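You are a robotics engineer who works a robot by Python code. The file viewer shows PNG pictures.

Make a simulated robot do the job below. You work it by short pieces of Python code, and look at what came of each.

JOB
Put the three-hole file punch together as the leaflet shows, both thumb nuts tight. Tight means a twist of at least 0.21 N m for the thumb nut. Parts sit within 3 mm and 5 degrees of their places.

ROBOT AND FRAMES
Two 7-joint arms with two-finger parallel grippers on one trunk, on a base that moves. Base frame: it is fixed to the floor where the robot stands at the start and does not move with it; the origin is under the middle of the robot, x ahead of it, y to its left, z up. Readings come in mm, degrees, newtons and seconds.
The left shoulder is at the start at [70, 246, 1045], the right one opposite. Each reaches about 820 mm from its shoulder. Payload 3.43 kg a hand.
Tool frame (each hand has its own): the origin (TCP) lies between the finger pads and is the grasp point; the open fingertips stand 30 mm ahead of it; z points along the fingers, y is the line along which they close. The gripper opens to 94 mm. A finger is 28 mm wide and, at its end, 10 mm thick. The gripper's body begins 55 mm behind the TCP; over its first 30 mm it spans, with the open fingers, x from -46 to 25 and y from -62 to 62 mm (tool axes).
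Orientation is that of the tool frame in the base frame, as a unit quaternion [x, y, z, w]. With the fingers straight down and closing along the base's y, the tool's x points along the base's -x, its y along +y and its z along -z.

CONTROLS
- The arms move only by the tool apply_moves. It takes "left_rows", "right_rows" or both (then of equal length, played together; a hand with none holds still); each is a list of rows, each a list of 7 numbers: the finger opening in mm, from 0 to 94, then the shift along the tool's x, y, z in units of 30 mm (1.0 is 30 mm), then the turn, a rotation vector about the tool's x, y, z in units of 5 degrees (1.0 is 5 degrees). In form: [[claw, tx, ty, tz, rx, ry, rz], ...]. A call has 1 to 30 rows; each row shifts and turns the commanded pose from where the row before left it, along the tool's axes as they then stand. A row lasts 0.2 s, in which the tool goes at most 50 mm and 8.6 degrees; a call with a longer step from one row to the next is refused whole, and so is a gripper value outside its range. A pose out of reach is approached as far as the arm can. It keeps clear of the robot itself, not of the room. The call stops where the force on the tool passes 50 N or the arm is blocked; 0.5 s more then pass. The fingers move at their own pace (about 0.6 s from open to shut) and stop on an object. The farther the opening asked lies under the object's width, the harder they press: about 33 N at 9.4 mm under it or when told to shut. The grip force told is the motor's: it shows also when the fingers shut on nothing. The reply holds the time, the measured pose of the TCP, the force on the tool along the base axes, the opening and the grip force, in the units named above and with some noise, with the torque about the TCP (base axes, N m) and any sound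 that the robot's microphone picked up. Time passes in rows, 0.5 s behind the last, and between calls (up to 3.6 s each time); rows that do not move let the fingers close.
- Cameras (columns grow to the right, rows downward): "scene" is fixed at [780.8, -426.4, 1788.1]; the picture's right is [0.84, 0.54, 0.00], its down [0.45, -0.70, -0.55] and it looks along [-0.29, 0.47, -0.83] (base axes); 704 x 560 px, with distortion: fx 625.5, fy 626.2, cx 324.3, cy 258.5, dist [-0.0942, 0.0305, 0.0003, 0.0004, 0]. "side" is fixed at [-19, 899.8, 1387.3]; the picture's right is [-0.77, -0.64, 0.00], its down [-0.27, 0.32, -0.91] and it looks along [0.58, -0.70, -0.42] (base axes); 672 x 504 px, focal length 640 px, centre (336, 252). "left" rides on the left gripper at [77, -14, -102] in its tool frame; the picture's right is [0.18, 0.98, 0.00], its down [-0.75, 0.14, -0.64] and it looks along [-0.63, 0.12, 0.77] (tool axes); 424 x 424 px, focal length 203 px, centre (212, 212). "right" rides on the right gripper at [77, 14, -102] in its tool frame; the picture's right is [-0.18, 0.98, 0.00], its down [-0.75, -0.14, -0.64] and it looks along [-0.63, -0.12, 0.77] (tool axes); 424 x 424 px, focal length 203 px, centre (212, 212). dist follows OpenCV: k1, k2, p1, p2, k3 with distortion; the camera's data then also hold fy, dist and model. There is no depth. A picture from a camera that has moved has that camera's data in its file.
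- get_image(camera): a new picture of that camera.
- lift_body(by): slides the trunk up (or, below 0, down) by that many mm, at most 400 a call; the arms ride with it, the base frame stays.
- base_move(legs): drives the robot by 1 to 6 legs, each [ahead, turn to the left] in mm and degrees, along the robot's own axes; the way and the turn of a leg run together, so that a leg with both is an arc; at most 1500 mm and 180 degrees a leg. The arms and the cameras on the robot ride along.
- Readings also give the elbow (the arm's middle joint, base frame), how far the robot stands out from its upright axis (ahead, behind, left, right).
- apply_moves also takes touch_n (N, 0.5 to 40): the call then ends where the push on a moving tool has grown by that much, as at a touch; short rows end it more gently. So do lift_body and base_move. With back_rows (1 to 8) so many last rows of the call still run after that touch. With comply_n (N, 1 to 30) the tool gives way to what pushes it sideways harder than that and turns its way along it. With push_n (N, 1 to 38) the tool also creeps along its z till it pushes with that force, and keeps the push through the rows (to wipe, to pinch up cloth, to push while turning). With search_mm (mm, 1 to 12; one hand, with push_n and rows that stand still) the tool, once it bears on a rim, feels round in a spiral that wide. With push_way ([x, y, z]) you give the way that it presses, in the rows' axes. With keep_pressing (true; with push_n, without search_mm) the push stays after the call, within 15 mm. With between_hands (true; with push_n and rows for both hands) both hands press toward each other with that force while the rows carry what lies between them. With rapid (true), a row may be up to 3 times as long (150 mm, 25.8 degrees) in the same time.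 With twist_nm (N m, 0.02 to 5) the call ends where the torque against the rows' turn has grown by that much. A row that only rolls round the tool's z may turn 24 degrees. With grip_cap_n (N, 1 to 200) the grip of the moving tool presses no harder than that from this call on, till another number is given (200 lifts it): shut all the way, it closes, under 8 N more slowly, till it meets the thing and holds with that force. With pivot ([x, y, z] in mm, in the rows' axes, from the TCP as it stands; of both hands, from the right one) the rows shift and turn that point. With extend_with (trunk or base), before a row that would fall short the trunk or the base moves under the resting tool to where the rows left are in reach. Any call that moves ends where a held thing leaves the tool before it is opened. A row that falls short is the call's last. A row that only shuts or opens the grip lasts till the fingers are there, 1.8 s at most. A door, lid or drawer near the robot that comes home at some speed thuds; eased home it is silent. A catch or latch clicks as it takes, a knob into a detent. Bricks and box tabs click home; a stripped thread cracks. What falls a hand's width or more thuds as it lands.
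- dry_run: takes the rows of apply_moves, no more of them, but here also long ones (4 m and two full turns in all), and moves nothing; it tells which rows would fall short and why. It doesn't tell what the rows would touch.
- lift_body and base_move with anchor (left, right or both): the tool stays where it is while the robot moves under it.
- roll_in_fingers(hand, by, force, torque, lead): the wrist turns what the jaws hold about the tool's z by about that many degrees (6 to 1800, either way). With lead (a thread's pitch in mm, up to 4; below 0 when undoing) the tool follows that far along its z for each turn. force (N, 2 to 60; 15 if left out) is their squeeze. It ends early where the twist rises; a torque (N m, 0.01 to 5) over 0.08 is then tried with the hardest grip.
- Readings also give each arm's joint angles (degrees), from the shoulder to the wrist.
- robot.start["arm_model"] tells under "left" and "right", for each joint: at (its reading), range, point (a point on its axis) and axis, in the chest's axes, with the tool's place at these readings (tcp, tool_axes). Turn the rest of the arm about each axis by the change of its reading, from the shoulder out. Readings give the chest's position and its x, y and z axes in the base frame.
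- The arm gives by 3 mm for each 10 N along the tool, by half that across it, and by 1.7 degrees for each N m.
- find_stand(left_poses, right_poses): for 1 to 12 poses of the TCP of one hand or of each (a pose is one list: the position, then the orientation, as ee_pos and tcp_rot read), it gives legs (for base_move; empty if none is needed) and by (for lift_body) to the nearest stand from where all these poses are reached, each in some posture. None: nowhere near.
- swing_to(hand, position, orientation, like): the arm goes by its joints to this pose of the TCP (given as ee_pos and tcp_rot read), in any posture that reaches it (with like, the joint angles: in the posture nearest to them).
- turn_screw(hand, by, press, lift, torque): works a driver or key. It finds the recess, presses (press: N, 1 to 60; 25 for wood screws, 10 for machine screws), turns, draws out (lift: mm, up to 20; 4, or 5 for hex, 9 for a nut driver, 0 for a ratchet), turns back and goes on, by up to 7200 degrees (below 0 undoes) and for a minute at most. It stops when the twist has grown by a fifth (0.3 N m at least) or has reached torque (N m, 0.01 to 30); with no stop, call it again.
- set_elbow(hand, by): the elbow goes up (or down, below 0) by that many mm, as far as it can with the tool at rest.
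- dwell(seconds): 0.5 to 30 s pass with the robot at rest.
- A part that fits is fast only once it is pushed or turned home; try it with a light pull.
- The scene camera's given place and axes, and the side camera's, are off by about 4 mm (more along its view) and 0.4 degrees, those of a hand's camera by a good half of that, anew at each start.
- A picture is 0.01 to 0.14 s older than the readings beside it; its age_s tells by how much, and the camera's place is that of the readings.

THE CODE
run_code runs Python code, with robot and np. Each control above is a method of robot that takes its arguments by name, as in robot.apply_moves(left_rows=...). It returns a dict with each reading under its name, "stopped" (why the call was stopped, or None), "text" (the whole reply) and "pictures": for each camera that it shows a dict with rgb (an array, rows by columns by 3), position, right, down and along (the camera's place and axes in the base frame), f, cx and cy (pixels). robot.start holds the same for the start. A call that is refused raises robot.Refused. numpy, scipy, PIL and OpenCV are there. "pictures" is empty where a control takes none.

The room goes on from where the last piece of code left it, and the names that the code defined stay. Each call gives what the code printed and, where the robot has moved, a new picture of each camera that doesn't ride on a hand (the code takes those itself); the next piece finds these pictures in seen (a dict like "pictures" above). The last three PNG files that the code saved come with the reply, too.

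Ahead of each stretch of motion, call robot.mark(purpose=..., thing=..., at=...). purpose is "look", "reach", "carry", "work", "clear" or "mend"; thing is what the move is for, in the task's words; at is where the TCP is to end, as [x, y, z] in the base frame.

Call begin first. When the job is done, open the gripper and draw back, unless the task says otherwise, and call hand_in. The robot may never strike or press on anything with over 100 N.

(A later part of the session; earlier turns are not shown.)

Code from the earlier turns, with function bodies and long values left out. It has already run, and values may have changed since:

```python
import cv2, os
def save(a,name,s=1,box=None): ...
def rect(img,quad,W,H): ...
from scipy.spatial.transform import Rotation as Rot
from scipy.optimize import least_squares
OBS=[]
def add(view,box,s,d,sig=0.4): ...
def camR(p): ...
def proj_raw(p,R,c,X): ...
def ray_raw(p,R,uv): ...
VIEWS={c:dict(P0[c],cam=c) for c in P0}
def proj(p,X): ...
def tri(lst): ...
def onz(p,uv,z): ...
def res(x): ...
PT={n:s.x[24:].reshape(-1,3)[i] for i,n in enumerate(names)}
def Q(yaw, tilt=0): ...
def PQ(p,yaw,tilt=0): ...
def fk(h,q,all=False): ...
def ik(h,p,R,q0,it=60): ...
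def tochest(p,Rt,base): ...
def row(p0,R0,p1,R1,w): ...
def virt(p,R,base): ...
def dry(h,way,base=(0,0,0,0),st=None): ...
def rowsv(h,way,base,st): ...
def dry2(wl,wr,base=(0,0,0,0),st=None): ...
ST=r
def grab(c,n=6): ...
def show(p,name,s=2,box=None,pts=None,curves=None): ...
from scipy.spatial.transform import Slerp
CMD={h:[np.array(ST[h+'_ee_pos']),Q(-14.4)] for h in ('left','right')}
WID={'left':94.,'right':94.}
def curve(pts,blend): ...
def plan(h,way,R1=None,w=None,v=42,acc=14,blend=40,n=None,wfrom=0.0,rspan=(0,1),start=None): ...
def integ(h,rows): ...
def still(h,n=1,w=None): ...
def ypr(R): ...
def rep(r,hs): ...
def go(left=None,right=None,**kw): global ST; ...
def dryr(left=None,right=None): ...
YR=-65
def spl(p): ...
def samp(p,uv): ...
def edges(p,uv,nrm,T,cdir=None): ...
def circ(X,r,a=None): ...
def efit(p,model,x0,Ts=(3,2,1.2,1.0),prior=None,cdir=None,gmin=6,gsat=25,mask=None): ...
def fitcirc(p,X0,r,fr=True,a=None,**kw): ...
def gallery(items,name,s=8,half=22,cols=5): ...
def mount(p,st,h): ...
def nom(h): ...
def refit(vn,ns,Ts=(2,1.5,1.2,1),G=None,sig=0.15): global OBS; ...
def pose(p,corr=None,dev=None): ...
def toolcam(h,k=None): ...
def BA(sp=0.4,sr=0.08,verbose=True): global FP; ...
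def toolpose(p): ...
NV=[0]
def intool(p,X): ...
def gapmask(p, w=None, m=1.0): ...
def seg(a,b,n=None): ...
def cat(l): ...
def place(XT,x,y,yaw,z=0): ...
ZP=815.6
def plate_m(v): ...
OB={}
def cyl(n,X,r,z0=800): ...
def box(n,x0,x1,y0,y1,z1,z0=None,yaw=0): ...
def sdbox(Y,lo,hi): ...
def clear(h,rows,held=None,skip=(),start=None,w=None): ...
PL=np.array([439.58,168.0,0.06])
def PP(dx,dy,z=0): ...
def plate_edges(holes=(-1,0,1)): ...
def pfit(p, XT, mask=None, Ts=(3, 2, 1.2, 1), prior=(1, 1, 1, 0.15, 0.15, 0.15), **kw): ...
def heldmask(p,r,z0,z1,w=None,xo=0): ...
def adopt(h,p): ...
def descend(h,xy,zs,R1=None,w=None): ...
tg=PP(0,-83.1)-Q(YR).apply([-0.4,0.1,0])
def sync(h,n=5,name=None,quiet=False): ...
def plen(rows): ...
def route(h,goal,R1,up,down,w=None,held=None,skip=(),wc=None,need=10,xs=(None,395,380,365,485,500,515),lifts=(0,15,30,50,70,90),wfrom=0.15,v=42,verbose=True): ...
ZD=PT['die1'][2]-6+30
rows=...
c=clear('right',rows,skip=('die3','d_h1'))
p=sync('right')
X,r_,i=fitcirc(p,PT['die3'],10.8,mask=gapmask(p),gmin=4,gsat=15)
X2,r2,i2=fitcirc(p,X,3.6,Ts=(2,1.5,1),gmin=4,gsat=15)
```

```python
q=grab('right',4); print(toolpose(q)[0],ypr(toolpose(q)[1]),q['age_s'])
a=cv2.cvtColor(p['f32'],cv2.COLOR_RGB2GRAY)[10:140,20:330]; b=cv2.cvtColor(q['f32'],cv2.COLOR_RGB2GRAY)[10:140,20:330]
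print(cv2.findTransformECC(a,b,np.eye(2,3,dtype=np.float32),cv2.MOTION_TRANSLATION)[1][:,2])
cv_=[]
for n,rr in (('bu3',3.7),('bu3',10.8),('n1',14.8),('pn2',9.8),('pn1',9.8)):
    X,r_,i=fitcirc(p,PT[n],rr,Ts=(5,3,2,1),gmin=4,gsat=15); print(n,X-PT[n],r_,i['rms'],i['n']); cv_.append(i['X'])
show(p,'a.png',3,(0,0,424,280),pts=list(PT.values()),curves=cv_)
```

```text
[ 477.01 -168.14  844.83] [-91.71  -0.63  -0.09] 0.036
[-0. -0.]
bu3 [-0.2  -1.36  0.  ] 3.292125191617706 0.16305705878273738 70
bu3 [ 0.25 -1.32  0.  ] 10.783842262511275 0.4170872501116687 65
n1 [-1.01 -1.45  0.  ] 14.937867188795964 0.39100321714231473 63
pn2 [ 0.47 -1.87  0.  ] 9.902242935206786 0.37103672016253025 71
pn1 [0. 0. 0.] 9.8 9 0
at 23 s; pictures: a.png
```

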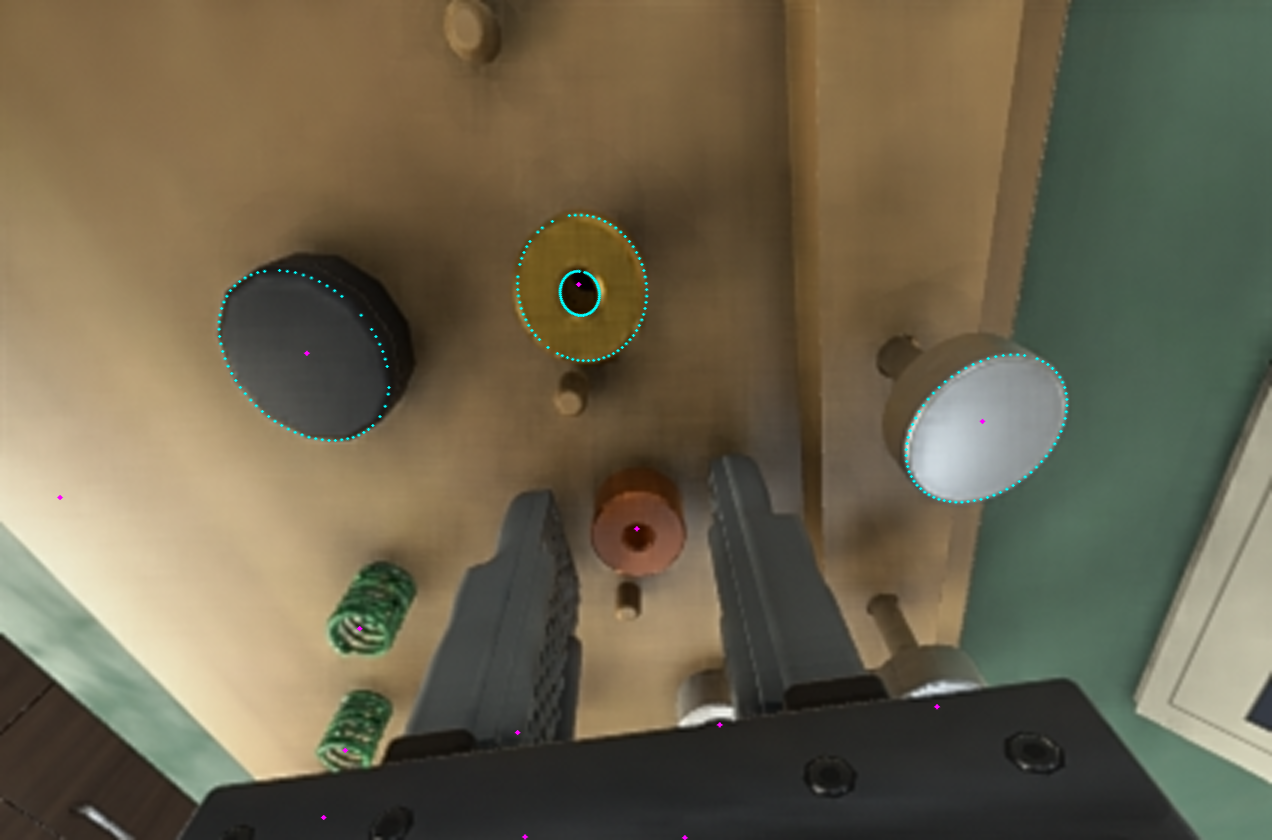

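```python
def silh(c,X,r,h,sides=True,n=30):
    # outline of an upright cylinder (top centre X, height h) seen from c
    d=np.array(c[:2])-np.array(X[:2]); D=np.linalg.norm(d); a0=np.arctan2(d[1],d[0]); X=np.array(X,float)
    if D<=r*1.05: return circ(X,r)
    b=np.arccos(r/D); l=[circ(X,r,a0+np.linspace(b,2*np.pi-b,n+10)),circ(X-[0,0,h],r,a0+np.linspace(-b,b,n))]
    if sides:
        for s in (-1,1):
            e=X+r*np.array([np.cos(a0+s*b),np.sin(a0+s*b),0]); l.append(seg(e,e-[0,0,h],8))
    return cat(l)
def fitcyl(p,X0,r,h,ch=0.5,pr=1.0,**kw):
    c=pose(p)[1]; z=X0[2]
    x,i=efit(p,lambda y:silh(c,[y[0],y[1],z-ch],y[2],h-2*ch),[X0[0],X0[1],r],prior=[50,50,pr],**kw)
    return np.array([x[0],x[1],z]),x[2],i
KIND=dict(die=('hole',3.6),bu=('hole',3.4),w=('hole',6.4),sl=('hole',6.4),n=('cyl',14.8,16.5),pn=('cyl',10,10))
def kind(n): return KIND[n.rstrip('0123456789')]
ONTRAY=['die2','die3','bu1','bu2','bu3','w1','w2','sl1','sl2','n1','n2','pn1','pn2','pn3']
def meas(p,n,Ts=(4,2.5,1.5,1),X0=None,mask=None):
    k=kind(n); X0=PT[n] if X0 is None else X0; mask=mask or gapmask(p)
    if k[0]=='hole': X,r_,i=fitcirc(p,X0,k[1],Ts=Ts,gmin=3,gsat=12,mask=mask)
    else: X,r_,i=fitcyl(p,X0,k[1],k[2],Ts=Ts,gmin=3,gsat=12,mask=mask)
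    return X,r_,i,(i['n']>=50 and i['rms']<0.5 and abs(r_-k[1])<0.7)
def pnp(p,ns=None,keep=True,mask=None):
    global OBS
    ns=ns or ONTRAY; R,c=pose(p); g=mask or gapmask(p); vis=[]
    for n in ns:
        uv=proj(p,PT[n])
        if (PT[n]-c)@R[:,2]>30 and (uv>8).all() and (uv<416).all() and g(PT[n][None],uv)[0]>0: vis.append(n)
    for Ts in ((4,2.5,1.5,1),(2,1.5,1)):
        ob=[]
        for n in vis:
            X,r_,i,ok=meas(p,n,Ts,mask=g)
            if ok: ob.append((n,proj(p,X)[0],i,r_))
        if not ob: print('no landmarks'); return []
        def f(d):
            R,c=pose(p,None,d); Xs=np.array([PT[o[0]] for o in ob]); dist=np.linalg.norm(Xs-c,axis=1)
            return np.r_[((proj_raw(p,R,c,Xs)-[o[1] for o in ob])/np.hypot(.2,0.25*203/dist)[:,None]).ravel(),d/[1,1,1,.15,.15,.15]]
        s=least_squares(f,p.get('dev',np.zeros(6)),loss='soft_l1'); p['dev']=s.x
    print(' pnp dev',s.x,[(o[0],round(o[3],1),np.round(onz(p,o[1],PT[o[0]][2])-PT[o[0]],1)[:2].tolist()) for o in ob])
    if keep: OBS=[o for o in OBS if o[0]!=p['name']]+[(p['name'],o[0],o[1][0],o[1][1],.3) for o in ob]
    t,R=adopt(p['cam'],p); print(' true',t,ypr(R))
    return [o[2]['X'] for o in ob]
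cv_=pnp(p); X,r_,i,ok=meas(p,'die3'); print(intool(p,X))
show(p,'a.png',3,(0,0,424,280),curves=cv_)
```

```text
pnp dev [ 0.13  1.16 -1.42  0.05 -0.    0.01] [('die3', np.float64(3.8), [0.2, -0.3]), ('bu3', np.float64(3.3), [0.1, 0.1]), ('n1', np.float64(15.0), [-0.1, -0.0]), ('pn2', np.float64(10.0), [-0.1, -0.0])]
 true [ 476.7  -166.48  843.18] [-91.82  -0.59  -0.03]
[ 1.15  0.13 23.56]
at 23 s; pictures: a.png
```

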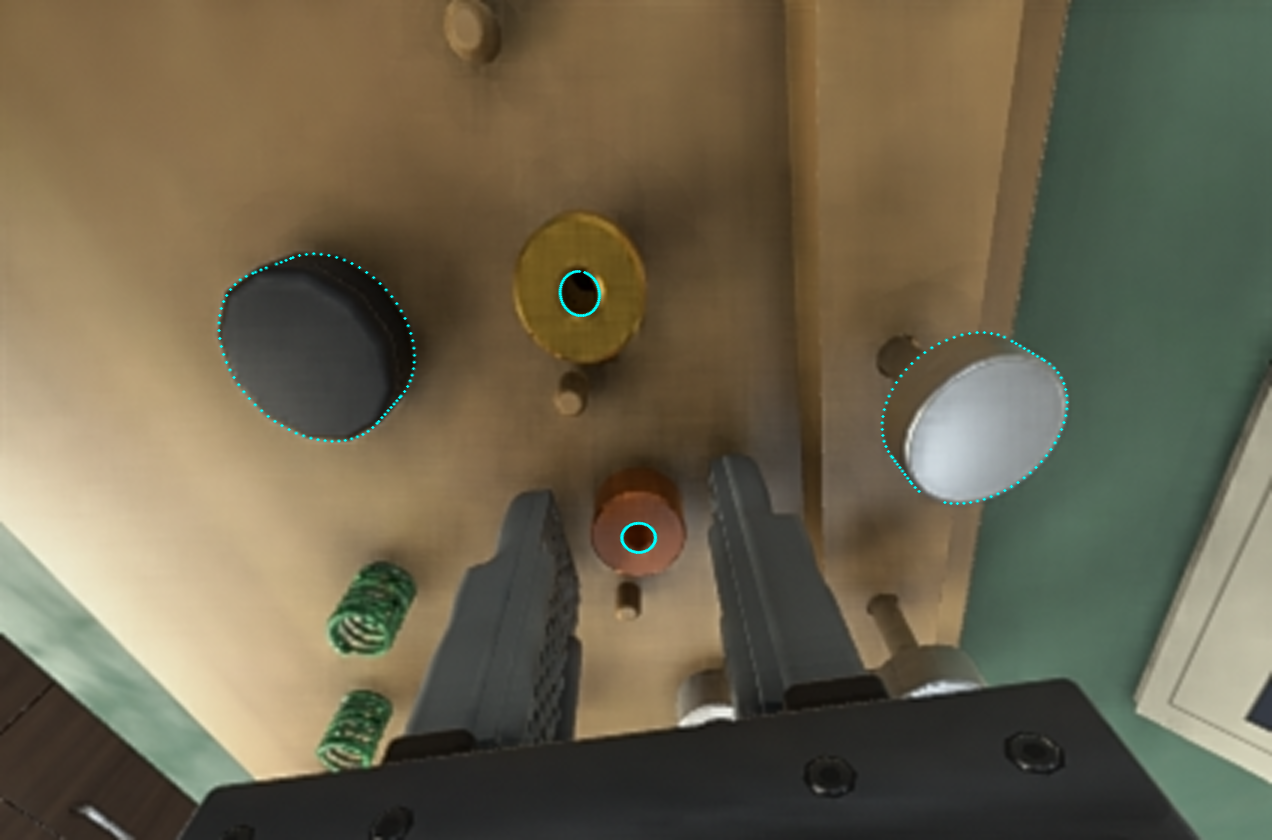

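```python
RK={'right':Rot.from_euler('y',np.radians(0.33))*Q(-91.9),'left':CMD['left'][1]}
print(ypr(RK['right']))
def adopt(h,p):
    t,R=toolpose(p); CMD[h]=[t,RK[h]]; return t,R
_sync=sync
def sync(h,n=5,name=None,quiet=False,k=0.25):
    Rc=CMD[h][1]; p=_sync(h,n,name,quiet); R=toolpose(p)[1]
    RK[h]=Slerp([0,1],Rot.concatenate([Rc,R]))(k); CMD[h][1]=RK[h]; return p
adopt('right',p)
ONTRAY.remove('die3'); OB.pop('die3'); zt=23.56; xo=1.15
def plate_edges(holes=(-1,0,1),posts=False):
    l=[circ([0,k*83.1,0],11.5) for k in holes]; hx,hy,s0,s1,sy,sz=55,190,-54,-32.1,150,8
    l+=[seg([hx,-hy+2,0],[hx,hy-2,0],150),seg([-hx+2,hy,0],[hx-2,hy,0],44),seg([-hx+2,-hy,0],[hx-2,-hy,0],44),seg([s1,-sy+2,sz],[s1,sy-2,sz],120),seg([s0,-sy+2,sz],[s0,sy-2,sz],120),seg([s0+1,sy,sz],[s1-1,sy,sz],12),seg([s0+1,-sy,sz],[s1-1,-sy,sz],12)]
    return place(cat(l),*PL,ZP)
yaw=-85
goal=PP(0,0,ZP+zt+14+7)-Q(yaw).apply([xo,0,0])
cl=still('right',1,0); WID['right']=0
rows=cl+route('right',goal,Q(yaw),40,25,held=([-11,-11,zt],[11,11,zt+14]),skip=('strip','rack','peg1','peg2'),wc=22,need=12,xs=(None,380,365,500,515,530))
print(dryr(right=rows))
robot.mark(purpose='carry',thing='second die',at=[440,168,847])
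r=go(right=rows)
p=sync('right'); i=pfit(p,plate_edges((0,1)),heldmask(p,11,zt,zt+14,xo=xo),gmin=3,gsat=12); t,R=adopt('right',p); print(t,ypr(R))
def heldhole(p,zt,xo,r0):
    t,R=toolpose(p); X,r_,i=fitcirc(p,t+R.apply([xo,0,zt]),r0,Ts=(3,2,1.2,1),gmin=3,gsat=12,mask=gapmask(p,m=.3)); Y=intool(p,X); print(' held',Y,round(r_,2),round(i['rms'],2),i['n']); return Y,i
Y,i2=heldhole(p,zt,xo,3.6)
show(p,'a.png',3,(0,0,424,280),curves=[i['X'],i2['X']])
```

```text
[-91.9   -0.33   0.  ]
route 395 13 rows {'finger': (13.1, 'pn1', 3), 'body': (46.9, 'post1', 7), 'cam': (71.1, 'post2', 10), 'held': (19.6, 'pn1', 3)} [[477.0, -166.0, 883.0], [500.0, 2.0, 915.0], [440.0, 167.0, 885.0], [440.0, 167.0, 860.0]]
every row is in reach
t 26.9 stopped: None {}
  right pos [438.4, 169.5, 860.6] cmd [439.68 166.85 860.16] yaw/tilt [-84.73   0.09  -0.24] F [-0.4, -0.1, -0.4] T [0.03, 0.02, -0.02] w 21.1 g 18.9 q [ 98.  16.  83.  97.  65. 102. -61.]
  text: ["right joints allow a turn about the tool's z of: [280.0, -110.0]"]
r7 fused [438.58 169.25 860.59] [-84.8    0.12  -0.22] diff to cmd [-1.1   2.39  0.43] cam-read [ 0.36 -0.5  -0.02]
 pfit dev [-0.35 -0.79  0.8   0.2   0.31  0.02] rms 0.21 201
[437.71 168.81 861.16] [-84.78  -0.18  -0.02]
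 held [ 0.78 -0.02 23.56] 3.81 0.13 70
at 27 s; pictures: scene, side, a.png
```

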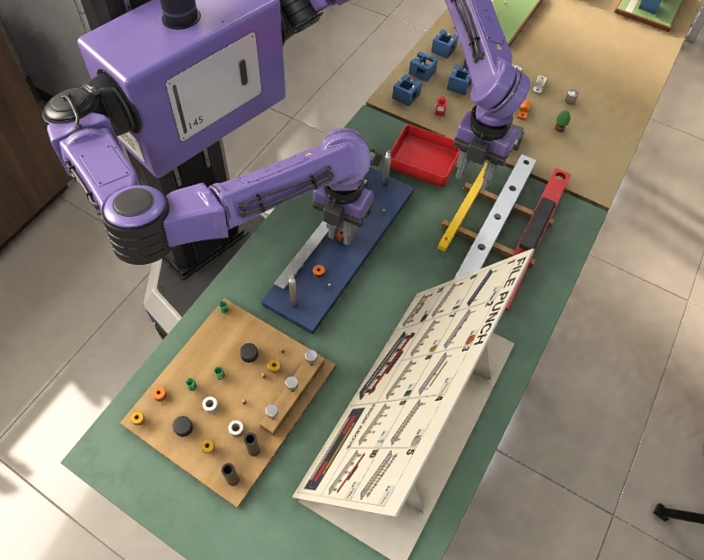

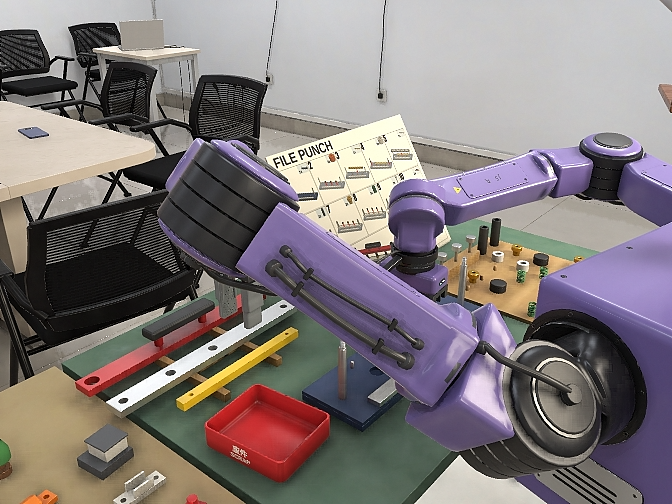

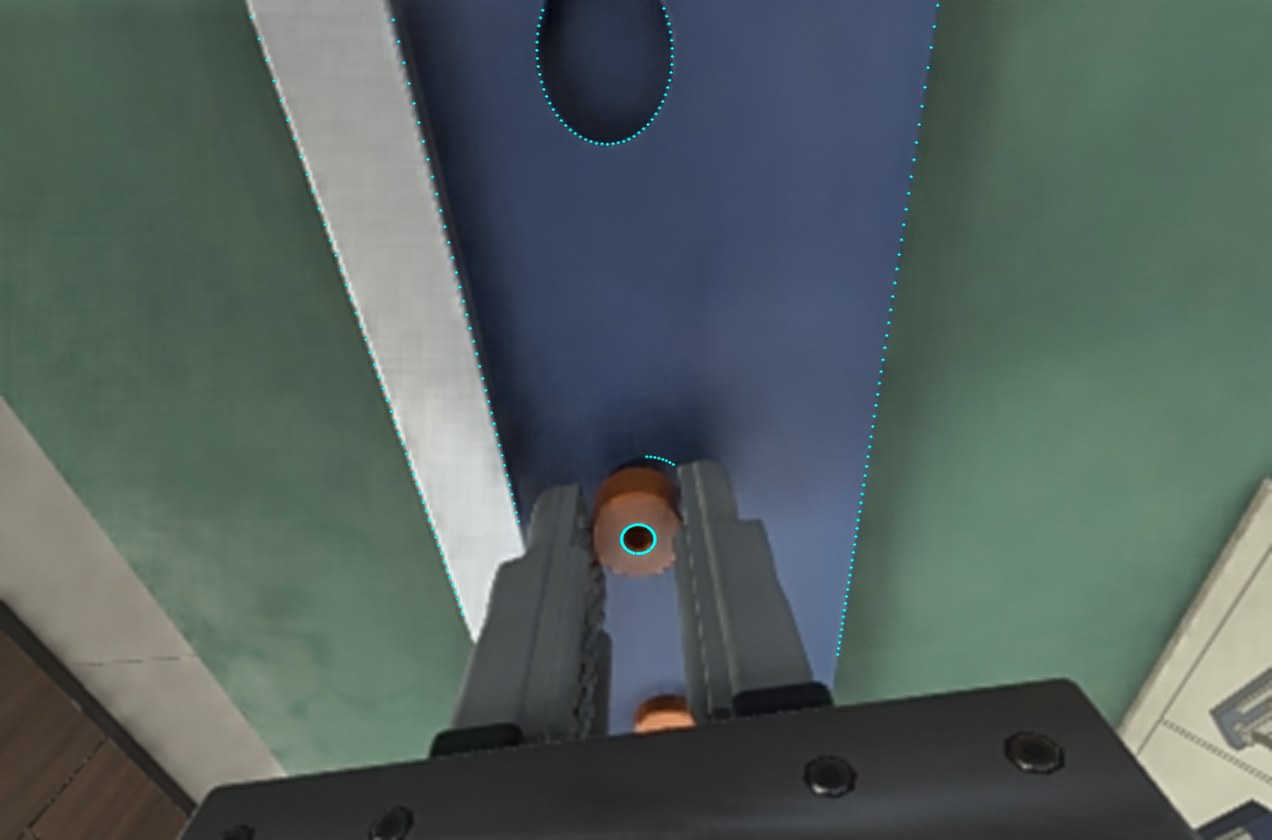

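```python
tg=PP(0,0)-R.apply([Y[0],Y[1],zt+14]); zs=ZP-6+zt+14
rows=descend('right',tg,[858.5,856,853.5,851,848.5,zs-.5,zs-2,zs-3.5])
r=go(right=rows,touch_n=4)
p=sync('right'); i=pfit(p,plate_edges((1,)),heldmask(p,11,zt,zt+14,xo=xo),gmin=3,gsat=12); t,R=adopt('right',p); print(t,ypr(R),tg,zs)
Y,i2=heldhole(p,zt,xo,3.6)
show(p,'b.png',8,(165,115,265,215))
```

```text
t 28.5 stopped: stopped in row 6 (right hand): the force on the tool changed by as much as was asked; the commanded pose now lies on the row's line, as far along as the tool got {}
  right pos [441.1, 167.1, 852.1] cmd [441.1 167.1 852.1] yaw/tilt [-84.73   0.09  -0.24] F [-0.3, 0.9, 0.0] T [0.02, 0.0, 0.0] w 21.1 g 18.2 q [ 97.  16.  82.  96.  65. 101. -62.]
  text: ["right joints allow a turn about the tool's z of: [280.0, -110.0]", "stopped in row 6 (right hand): the force on the tool changed by as much as was asked; the commanded pose now lies on the row's line, as far along as the tool got"]
r8 fused [441.05 166.97 852.97] [-84.84   0.08  -0.24] diff to cmd [-0.05 -0.13  0.87] cam-read [-0.1  -0.27  1.75]
 pfit dev [ 0.89 -0.3  -0.02  0.12  0.21  0.05] rms 0.21 183
[441.64 166.88 852.81] [-84.8   -0.12  -0.12] [439.79 167.24  37.56] 847.16
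 held [ 0.73  0.   23.56] 3.79 0.15 70
at 28 s; pictures: scene, side, b.png
```

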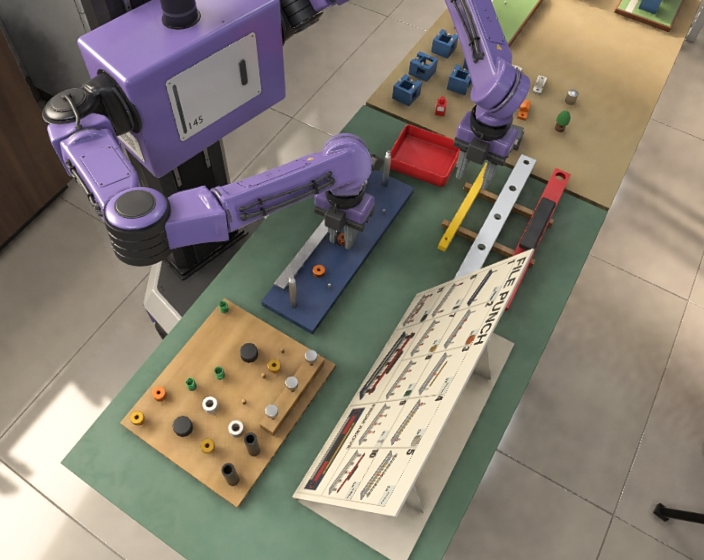

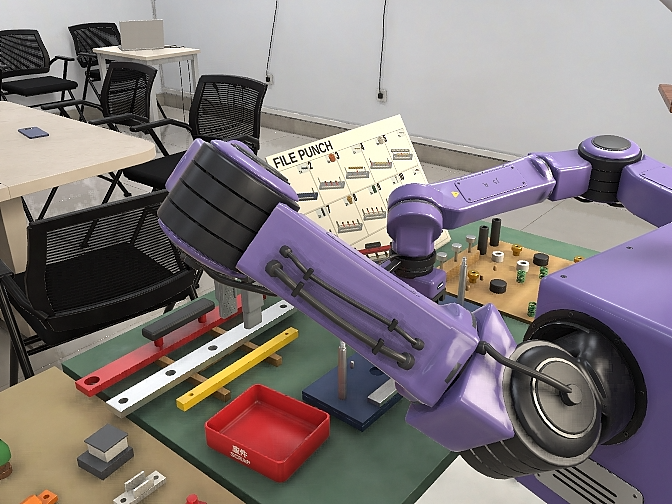

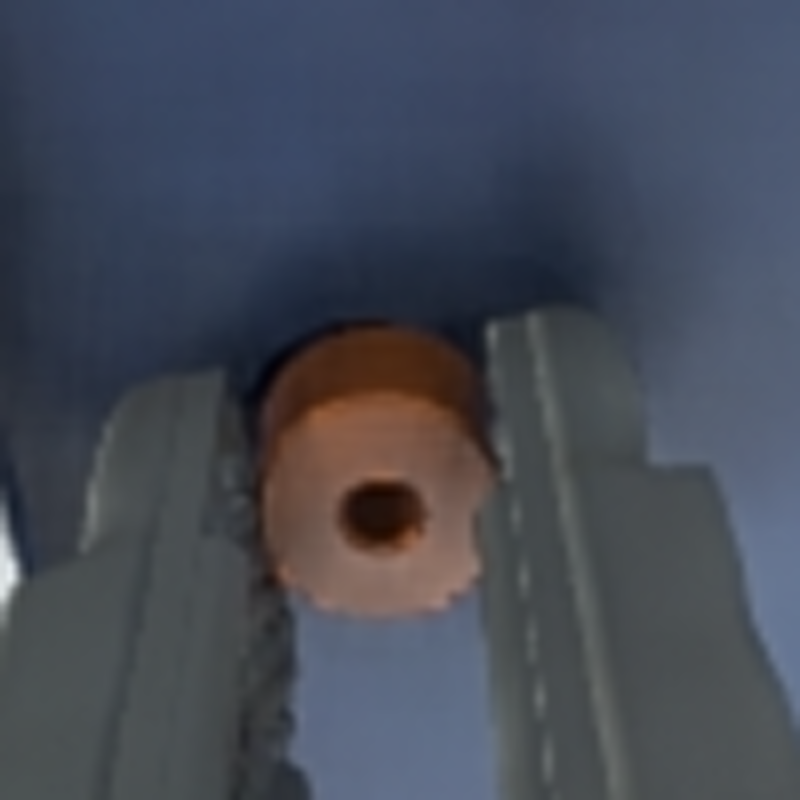

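```python
tg2=tg+0.15*(t-tg)
rows=descend('right',tg2,[t[2]+.2,t[2]-.8,t[2]-2.5,t[2]-4.5,zs-.5,zs-2,zs-3.5])
r=go(right=rows,touch_n=5)
p=sync('right'); i=pfit(p,plate_edges((1,)),heldmask(p,11,zt,zt+14,xo=xo),gmin=3,gsat=12); t,R=adopt('right',p); print(t,ypr(R),tg,zs)
Y,i2=heldhole(p,zt,xo,3.6)
show(p,'b.png',8,(165,115,265,215))
```

```text
t 30.4 stopped: stopped in row 7 (right hand): the force on the tool changed by as much as was asked; the commanded pose now lies on the row's line, as far along as the tool got {}
  right pos [439.4, 167.0, 849.1] cmd [439.4 167.  849.1] yaw/tilt [-84.73   0.01  -0.32] F [-0.1, -0.8, 1.5] T [0.0, 0.03, 0.02] w 21.1 g 18.8 q [ 97.  16.  82.  96.  65. 101. -61.]
  text: ["right joints allow a turn about the tool's z of: [280.0, -110.0]", "stopped in row 7 (right hand): the force on the tool changed by as much as was asked; the commanded pose now lies on the row's line, as far along as the tool got"]
r9 fused [439.75 167.05 848.95] [-84.84   0.01  -0.26] diff to cmd [ 0.35  0.05 -0.15] cam-read [ 0.7   0.11 -0.3 ]
 pfit dev [ 1.31 -0.11 -0.58  0.2   0.3   0.04] rms 0.23 183
[440.59 167.3  848.13] [-84.8   -0.29  -0.06] [439.79 167.24  37.56] 847.16
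 held [ 0.74 -0.   23.56] 3.77 0.17 71
at 30 s; pictures: scene, side, b.png
```

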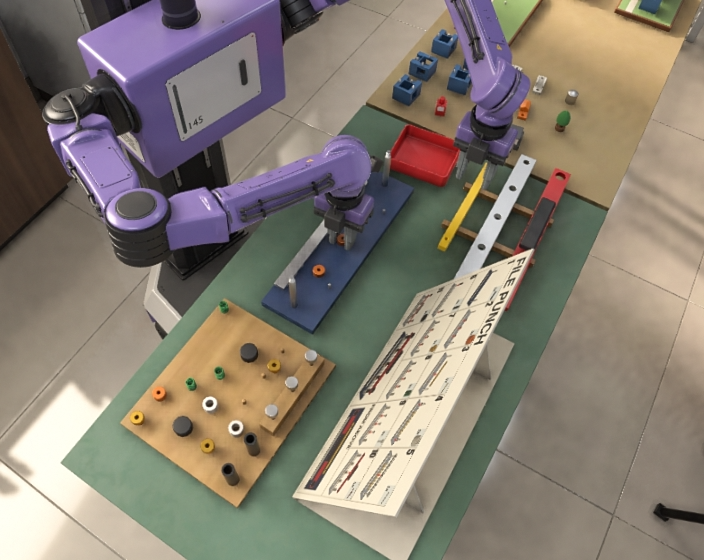

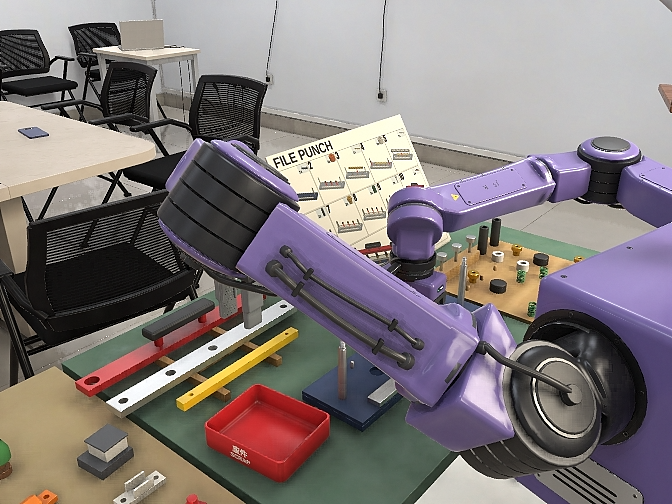

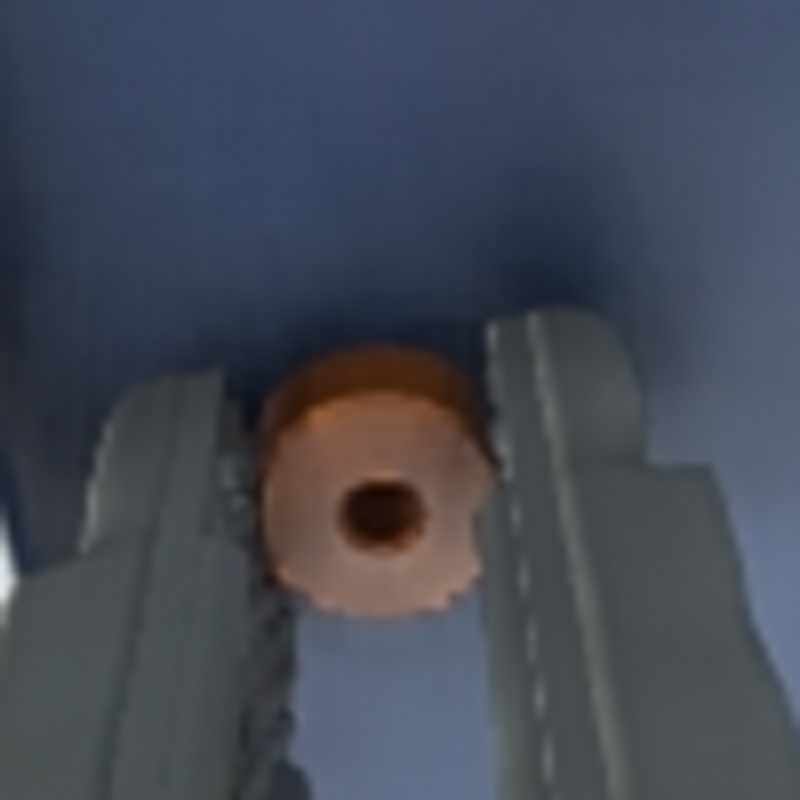

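```python
def tail(h,rows,steps=(3.5,2.2,1.0)):
    p,R=integ(h,rows); out=list(rows)
    for s in steps: out.append(row(p,R,p-[0,0,s],R,rows[-1][0]))
    return out
def route2(h,goal,R1,up,down,steps=(3.5,2.2,1.0),**kw):
    g=np.array(goal,float)+[0,0,sum(steps)]
    return tail(h,route(h,g,R1,up,down-sum(steps),**kw),steps)
cyl('d_h2',PP(0,0,823.6),11,815)
WID['right']=30; yaw=-80
rows=still('right',1)+route2('right',[*PT['die2'][:2],ZD],Q(yaw),35,45,w=36,skip=('die2','d_h2','strip'),need=10,xs=(None,395,380,365))
c=clear('right',rows,skip=('die2','d_h2')); print(c,dryr(right=rows))
assert c['finger'][0]>2.5
robot.mark(purpose='reach',thing='third die',at=[343,-255,844])
r=go(right=rows)
p=sync('right'); cv_=pnp(p); X,r_,i,ok=meas(p,'die2'); print(intool(p,X))
show(p,'a.png',3,(0,0,424,280),curves=cv_)
```

```text
route 486 15 rows {'finger': (10.0, 'post1', 4), 'body': (29.6, 'post1', 4), 'cam': (66.7, 'post2', 0)} [[441.0, 167.0, 883.0], [380.0, 2.0, 889.0], [343.0, -255.0, 889.0], [343.0, -255.0, 850.0]]
{'finger': (6.7, 'strip', 1), 'body': (29.6, 'post1', 6), 'cam': (58.4, 'post2', 0)} every row is in reach
t 34.7 stopped: None {}
  right pos [342.6, -256.6, 843.5] cmd [ 343.2  -255.    843.57] yaw/tilt [-80.18  -0.09   0.07] F [0.0, -0.7, 0.6] T [0.01, -0.02, -0.01] w 36.0 g 0.0 q [ 113.   81.   64.  107.   60.  104. -122.]
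  text: ["right joints allow a turn about the tool's z of: [290.0, -50.0]"]
r10 fused [ 342.59 -256.48  843.98] [-80.2   -0.02   0.02] diff to cmd [-0.61 -1.48  0.41] cam-read [-0.01  0.24  0.97]
 pnp dev [-0.92  0.12 -0.02  0.01  0.   -0.17] [('die2', np.float64(3.9), [0.0, -0.0]), ('bu2', np.float64(2.9), [-0.2, 0.6]), ('w1', np.float64(6.3), [-0.0, -0.1]), ('n2', np.float64(14.8), [0.0, -0.3])]
 true [ 341.44 -256.34  843.95] [-80.37  -0.02   0.03]
[ 1.    2.   24.35]
at 35 s; pictures: scene, side, a.png
```

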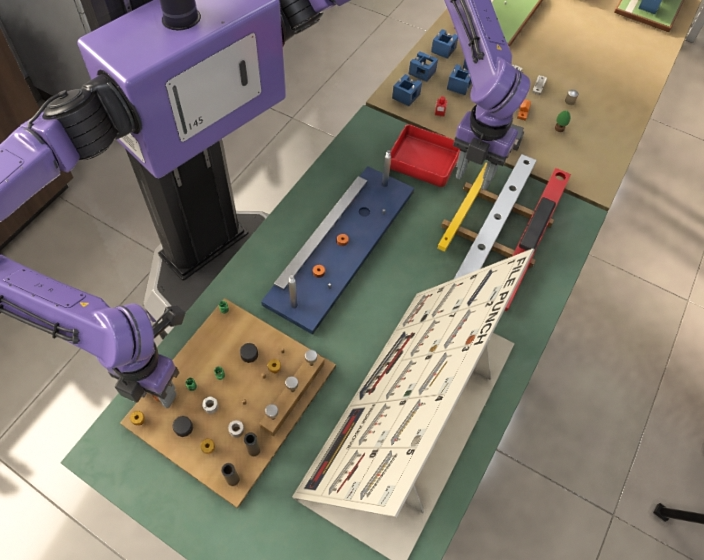

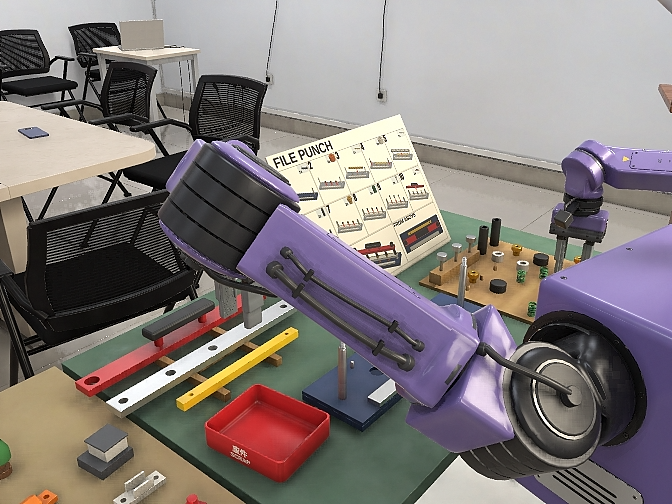

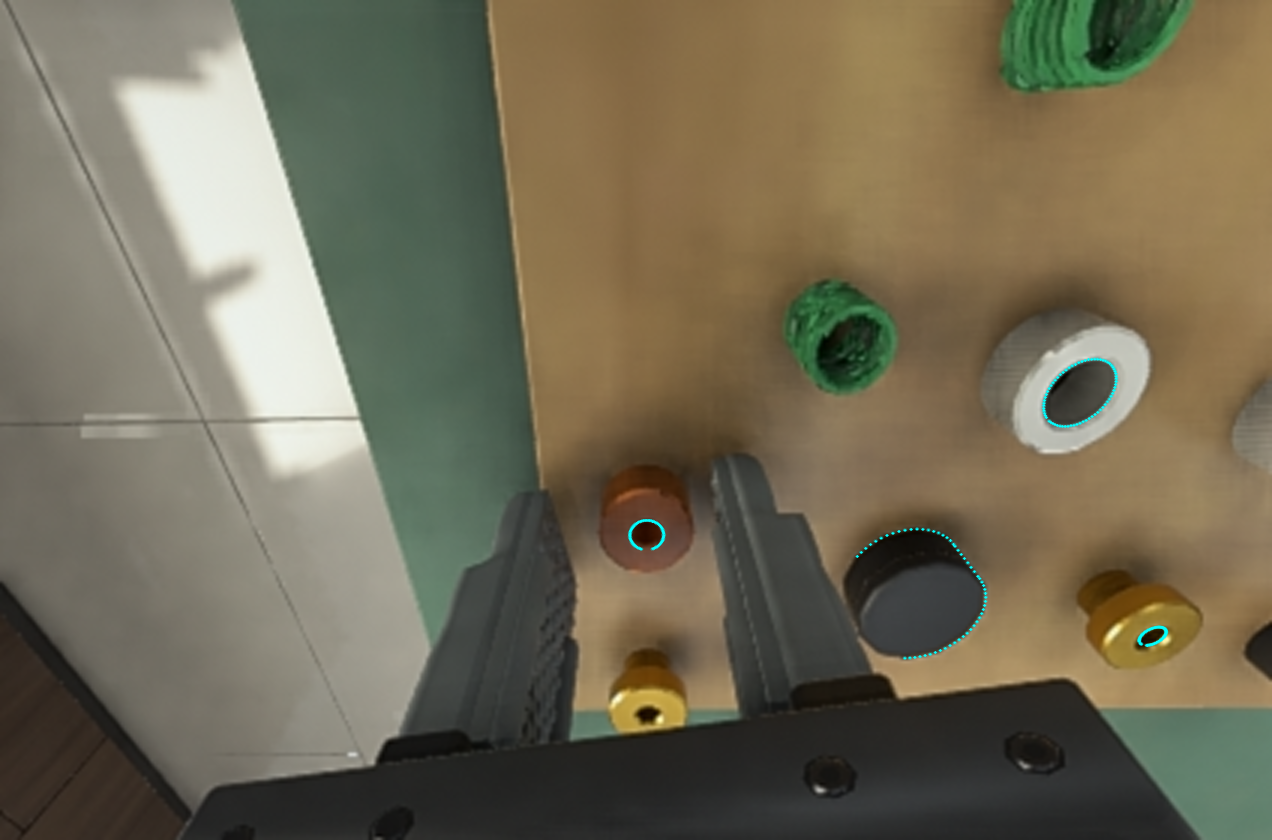

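```python
ONTRAY.remove('die2'); OB.pop('die2'); zt=24.35; xo=1.0; yaw=-65
goal=PP(0,83.1,ZP+zt+14+5)-Q(yaw).apply([xo,0,0])
cl=still('right',1,0); WID['right']=0
rows=cl+route2('right',goal,Q(yaw),40,28,held=([-11,-11,zt],[11,11,zt+14]),skip=('strip',),wc=22,need=12,xs=(None,395,380,365))
d=dryr(right=rows); print(d); assert 'every' in d
robot.mark(purpose='carry',thing='third die',at=[440,251,848])
r=go(right=rows)
p=sync('right'); i=pfit(p,plate_edges((1,)),heldmask(p,11,zt,zt+14,xo=xo),gmin=3,gsat=12); t,R=adopt('right',p); print(t,ypr(R))
Y,i2=heldhole(p,zt,xo,3.6)
show(p,'a.png',3,(0,0,424,280),curves=[i['X'],i2['X']])
```

```text
route 557 16 rows {'finger': (12.4, 'post1', 7), 'body': (27.7, 'post1', 6), 'cam': (43.6, 'post2', 13), 'held': (18.7, 'sp3', 2)} [[341.0, -256.0, 884.0], [440.0, 250.0, 887.0], [440.0, 250.0, 866.0]]
every row is in reach
t 39.9 stopped: None {}
  right pos [441.5, 251.5, 858.7] cmd [439.92 250.19 858.95] yaw/tilt [-64.93  -0.06  -0.1 ] F [0.1, 0.1, -0.3] T [0.02, -0.03, 0.02] w 21.3 g 18.5 q [ 98.   2.  82.  86.  68. 100. -77.]
  text: ["right joints allow a turn about the tool's z of: [300.0, -90.0]"]
r11 fused [441.43 251.51 858.46] [-64.99   0.03  -0.03] diff to cmd [ 1.51  1.32 -0.49] cam-read [-0.14  0.02 -0.49]
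 pfit dev [ 0.07 -0.16  0.16  0.05  0.29  0.08] rms 0.3 173
[441.08 251.46 858.45] [-64.92  -0.26   0.02]
 held [ 0.58 -0.08 24.35] 3.75 0.2 70
at 40 s; pictures: scene, side, a.png
```

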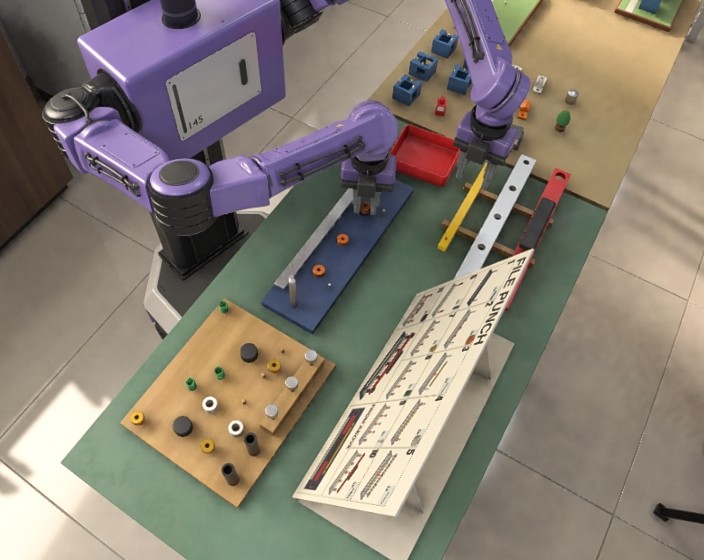

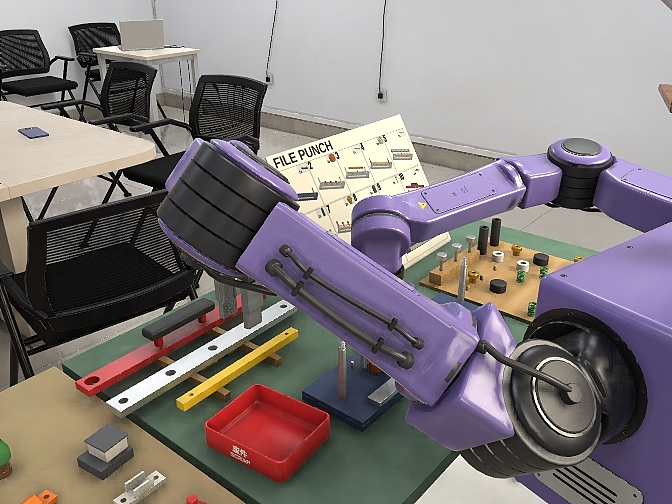

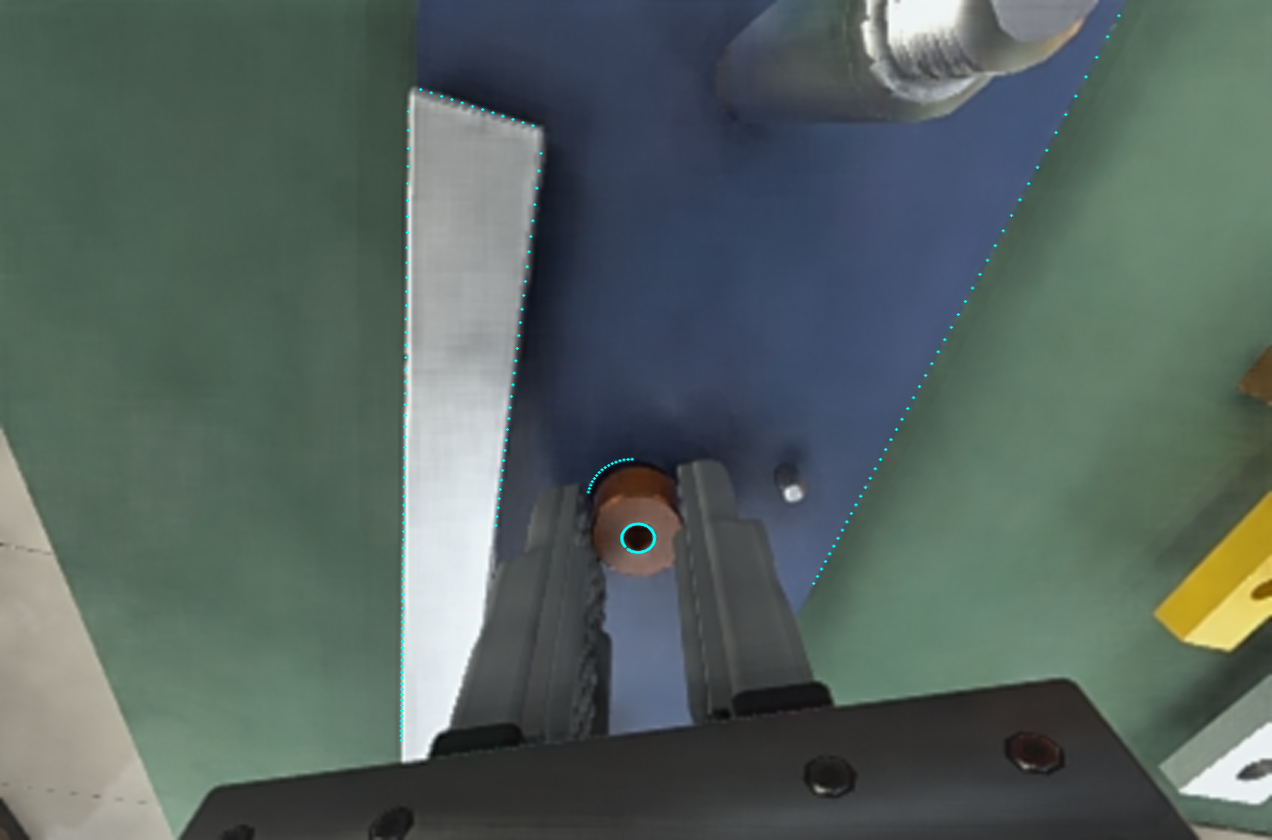

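```python
tg=PP(0,83.1)-R.apply([Y[0],Y[1],zt+14]); zs=ZP-6+zt+14; tg2=t+0.8*(tg-t)
rows=descend('right',tg2,[t[2]-1.5,t[2]-3.5,t[2]-5.5,t[2]-8,zs-.5,zs-2,zs-3.5])
r=go(right=rows,touch_n=5)
p=sync('right'); i=pfit(p,plate_edges(()),heldmask(p,11,zt,zt+14,xo=xo),gmin=3,gsat=12); t,R=adopt('right',p); print(t,ypr(R),tg,zs)
Y,i2=heldhole(p,zt,xo,3.6)
show(p,'b.png',8,(165,115,265,215))
```

```text
t 42.0 stopped: stopped in row 7 (right hand): the force on the tool changed by as much as was asked; the commanded pose now lies on the row's line, as far along as the tool got {}
  right pos [440.9, 249.7, 848.5] cmd [440.9 249.7 848.5] yaw/tilt [-64.93  -0.06  -0.1 ] F [-0.2, -1.3, 0.6] T [0.03, 0.01, 0.04] w 21.3 g 19.3 q [ 97.   2.  82.  86.  67.  99. -76.]
  text: ["right joints allow a turn about the tool's z of: [300.0, -90.0]", "stopped in row 7 (right hand): the force on the tool changed by as much as was asked; the commanded pose now lies on the row's line, as far along as the tool got"]
r12 fused [441.15 249.71 848.23] [-64.98  -0.03  -0.06] diff to cmd [ 0.25  0.01 -0.27] cam-read [ 0.51  0.02 -0.54]
 pfit dev [ 0.17  0.62  0.3  -0.01  0.58 -0.  ] rms 0.23 154
[440.3  250.3  848.36] [-64.98  -0.61  -0.08] [439.99 250.59  38.35] 847.95
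 held [ 0.59 -0.13 24.35] 3.75 0.2 67
at 42 s; pictures: scene, side, b.png
```

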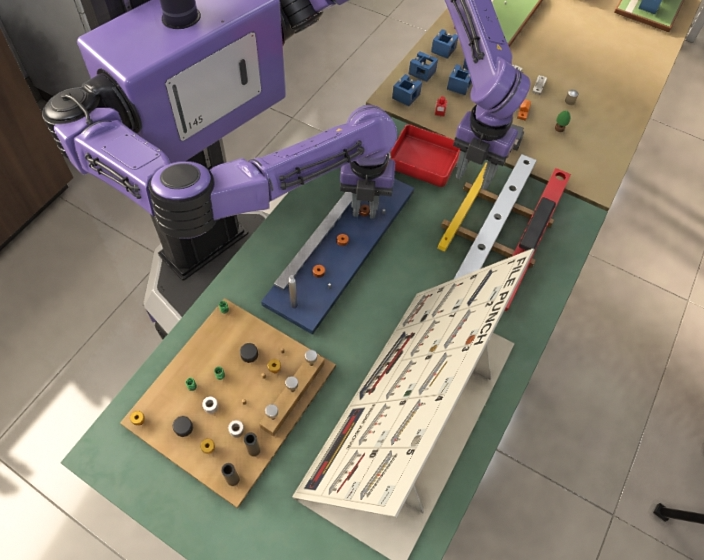

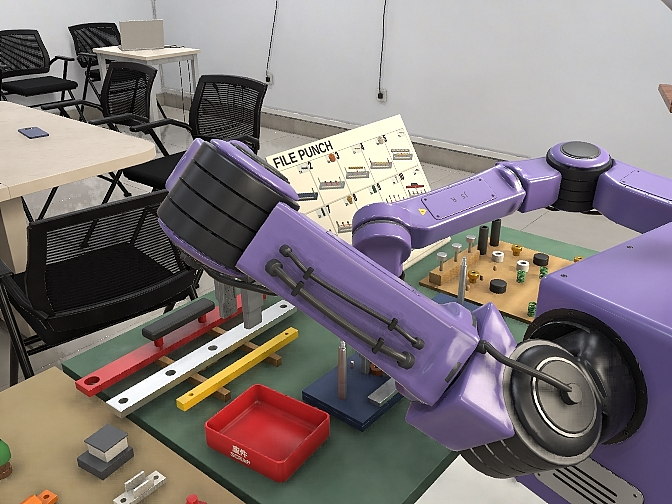

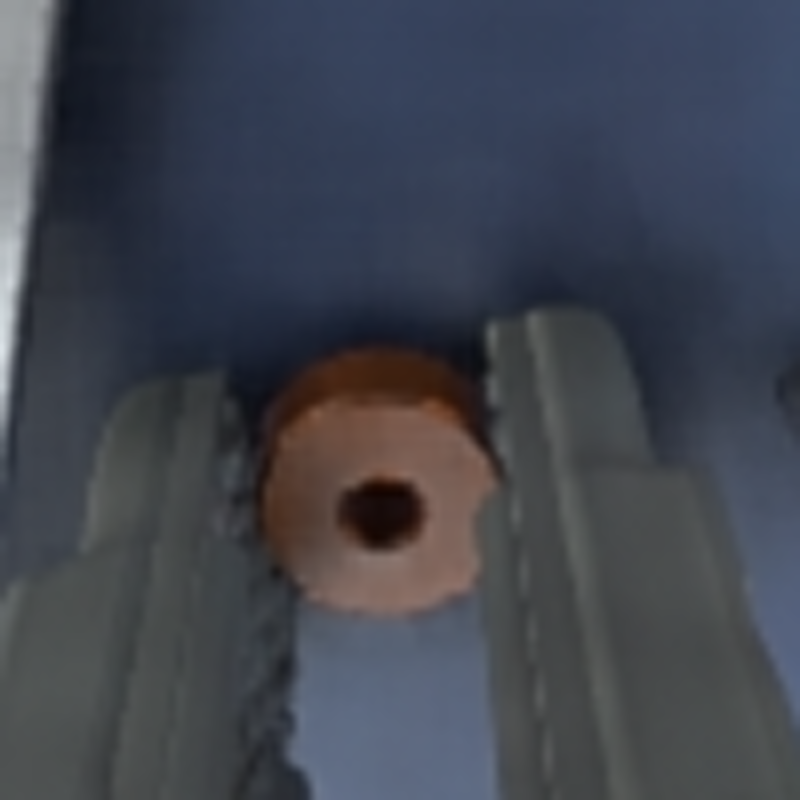

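```python
def bar_local(hl,hw,holes,side=None,th=0):
    l=[circ([0,y,0],r_) for y,r_ in holes]
    n=int(hl*0.8)
    l+=[seg([hw,-hl+1,0],[hw,hl-1,0],n),seg([-hw,-hl+1,0],[-hw,hl-1,0],n),seg([-hw+1,hl,0],[hw-1,hl,0],12),seg([-hw+1,-hl,0],[hw-1,-hl,0],12)]
    return cat(l)
for nm,x0,z,hs in (('yellow',[603,372,2.0,120,8,100,3.4,0,0],825.05,1),('guide',[668.2,374.2,2.0,182,17,165,6.3,83,7.3],823.7,2),('red',[743,376.6,2.0,182,17,165,10.5,0,0],823.75,1)):
    for vn in ('L2','L1','scene','side'):
        p_=VIEWS[vn]
        def m(v):
            h=[(v[5],v[6]),(-v[5],v[6])]+([(v[7],v[8]),(0,v[8]),(-v[7],v[8])] if hs==2 else [])
            l=[circ([0,y,0],r_) for y,r_ in h]; hl,hw=v[3],v[4]
            l+=[seg([hw,-hl+1,0],[hw,hl-1,0],120),seg([-hw,-hl+1,0],[-hw,hl-1,0],120),seg([-hw+1,hl,0],[hw-1,hl,0],12),seg([-hw+1,-hl,0],[hw-1,-hl,0],12)]
            return place(cat(l),v[0],v[1],v[2],z)
        p_.setdefault('w',94 if vn=='L1' else 39.7)
        x,i=efit(p_,m,x0,Ts=(2,1.5,1,1),prior=[3,3,1,4,2,1,1,1,1],mask=gapmask(p_) if vn[0]=='L' else None); print(nm,vn,x,round(i['rms'],2),i['n'])
        if vn=='L2' and nm=='yellow': show(p_,'a.png',4,(150,0,424,260),curves=[i['X']])
# heights from the side camera: bottom corners
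p_=VIEWS['side']
def zof(p,uv,xy):
    R,c=pose(p); d=ray_raw(p,R,uv); s=((np.array(xy[:2])-c[:2])@d[:2])/(d[:2]@d[:2]); return c[2]+s*d[2]
for nm,top,bot,z in (('yellow',(716,775),(718,820),825.05),('guide',(338,822),(340,862),823.7),('red',(148,698),(152,734),823.75)):
    T_=onz(p_,(65+top[0]/6,275+top[1]/6),z); print(nm,T_,zof(p_,(65+bot[0]/6,275+bot[1]/6),T_))
print('handle',tri([(VIEWS['side'],(65+463/6,275+325/6)),(VIEWS['scene'],(425+915/7,140+438/7)),(VIEWS['L2'],(1243/3,330/3))]),tri([(VIEWS['side'],(65+525/6,275+358/6)),(VIEWS['scene'],(425+828/7,140+400/7)),(VIEWS['L2'],(1163/3,312/3))]))
```

```text
yellow L2 [603.08 371.89   2.01 119.68   8.24  99.64   3.     0.     0.  ] 0.15 348
yellow L1 [603.3  372.     2.02 120.1    8.25  99.98   2.86   0.     0.  ] 0.15 408
yellow scene [603.4  371.78   2.01 120.03   8.36 100.     2.84   0.     0.  ] 0.16 408
yellow side [602.97 372.06   1.95 120.07   8.22  99.82   2.91   0.     0.  ] 0.16 408
guide L2 [668.13 374.21   1.99 182.    17.11 165.     6.3   83.05   7.27] 0.14 259
guide L1 [668.15 374.17   2.   182.17  17.59 165.05   5.78  83.2    6.87] 0.18 525
guide scene [668.23 374.29   2.01 181.53  17.05 164.71   6.02  82.84   7.17] 0.18 570
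guide side [668.11 374.23   1.92 181.88  17.32 165.     6.2   83.01   7.25] 0.15 624
red L2 [742.79 376.59   1.85 182.    17.09 165.    10.5    0.     0.  ] 0.29 139
red L1 [743.13 376.67   2.05 182.31  17.5  165.06  10.29   0.     0.  ] 0.22 320
red scene [743.06 375.65   1.99 182.74  17.4  165.65  10.38   0.     0.  ] 0.29 354
red side [743.09 376.6    1.96 181.87  17.21 165.04  10.46   0.     0.  ] 0.19 408
yellow [590.12 491.18 825.05] 812.4330644359961
guide [643.89 554.77 823.7 ] 812.7642428680921
red [717.7  557.33 823.75] 813.5307489206128
handle [753.37 440.85 855.24] [728.07 440.02 855.66]
at 42 s; pictures: a.png
```

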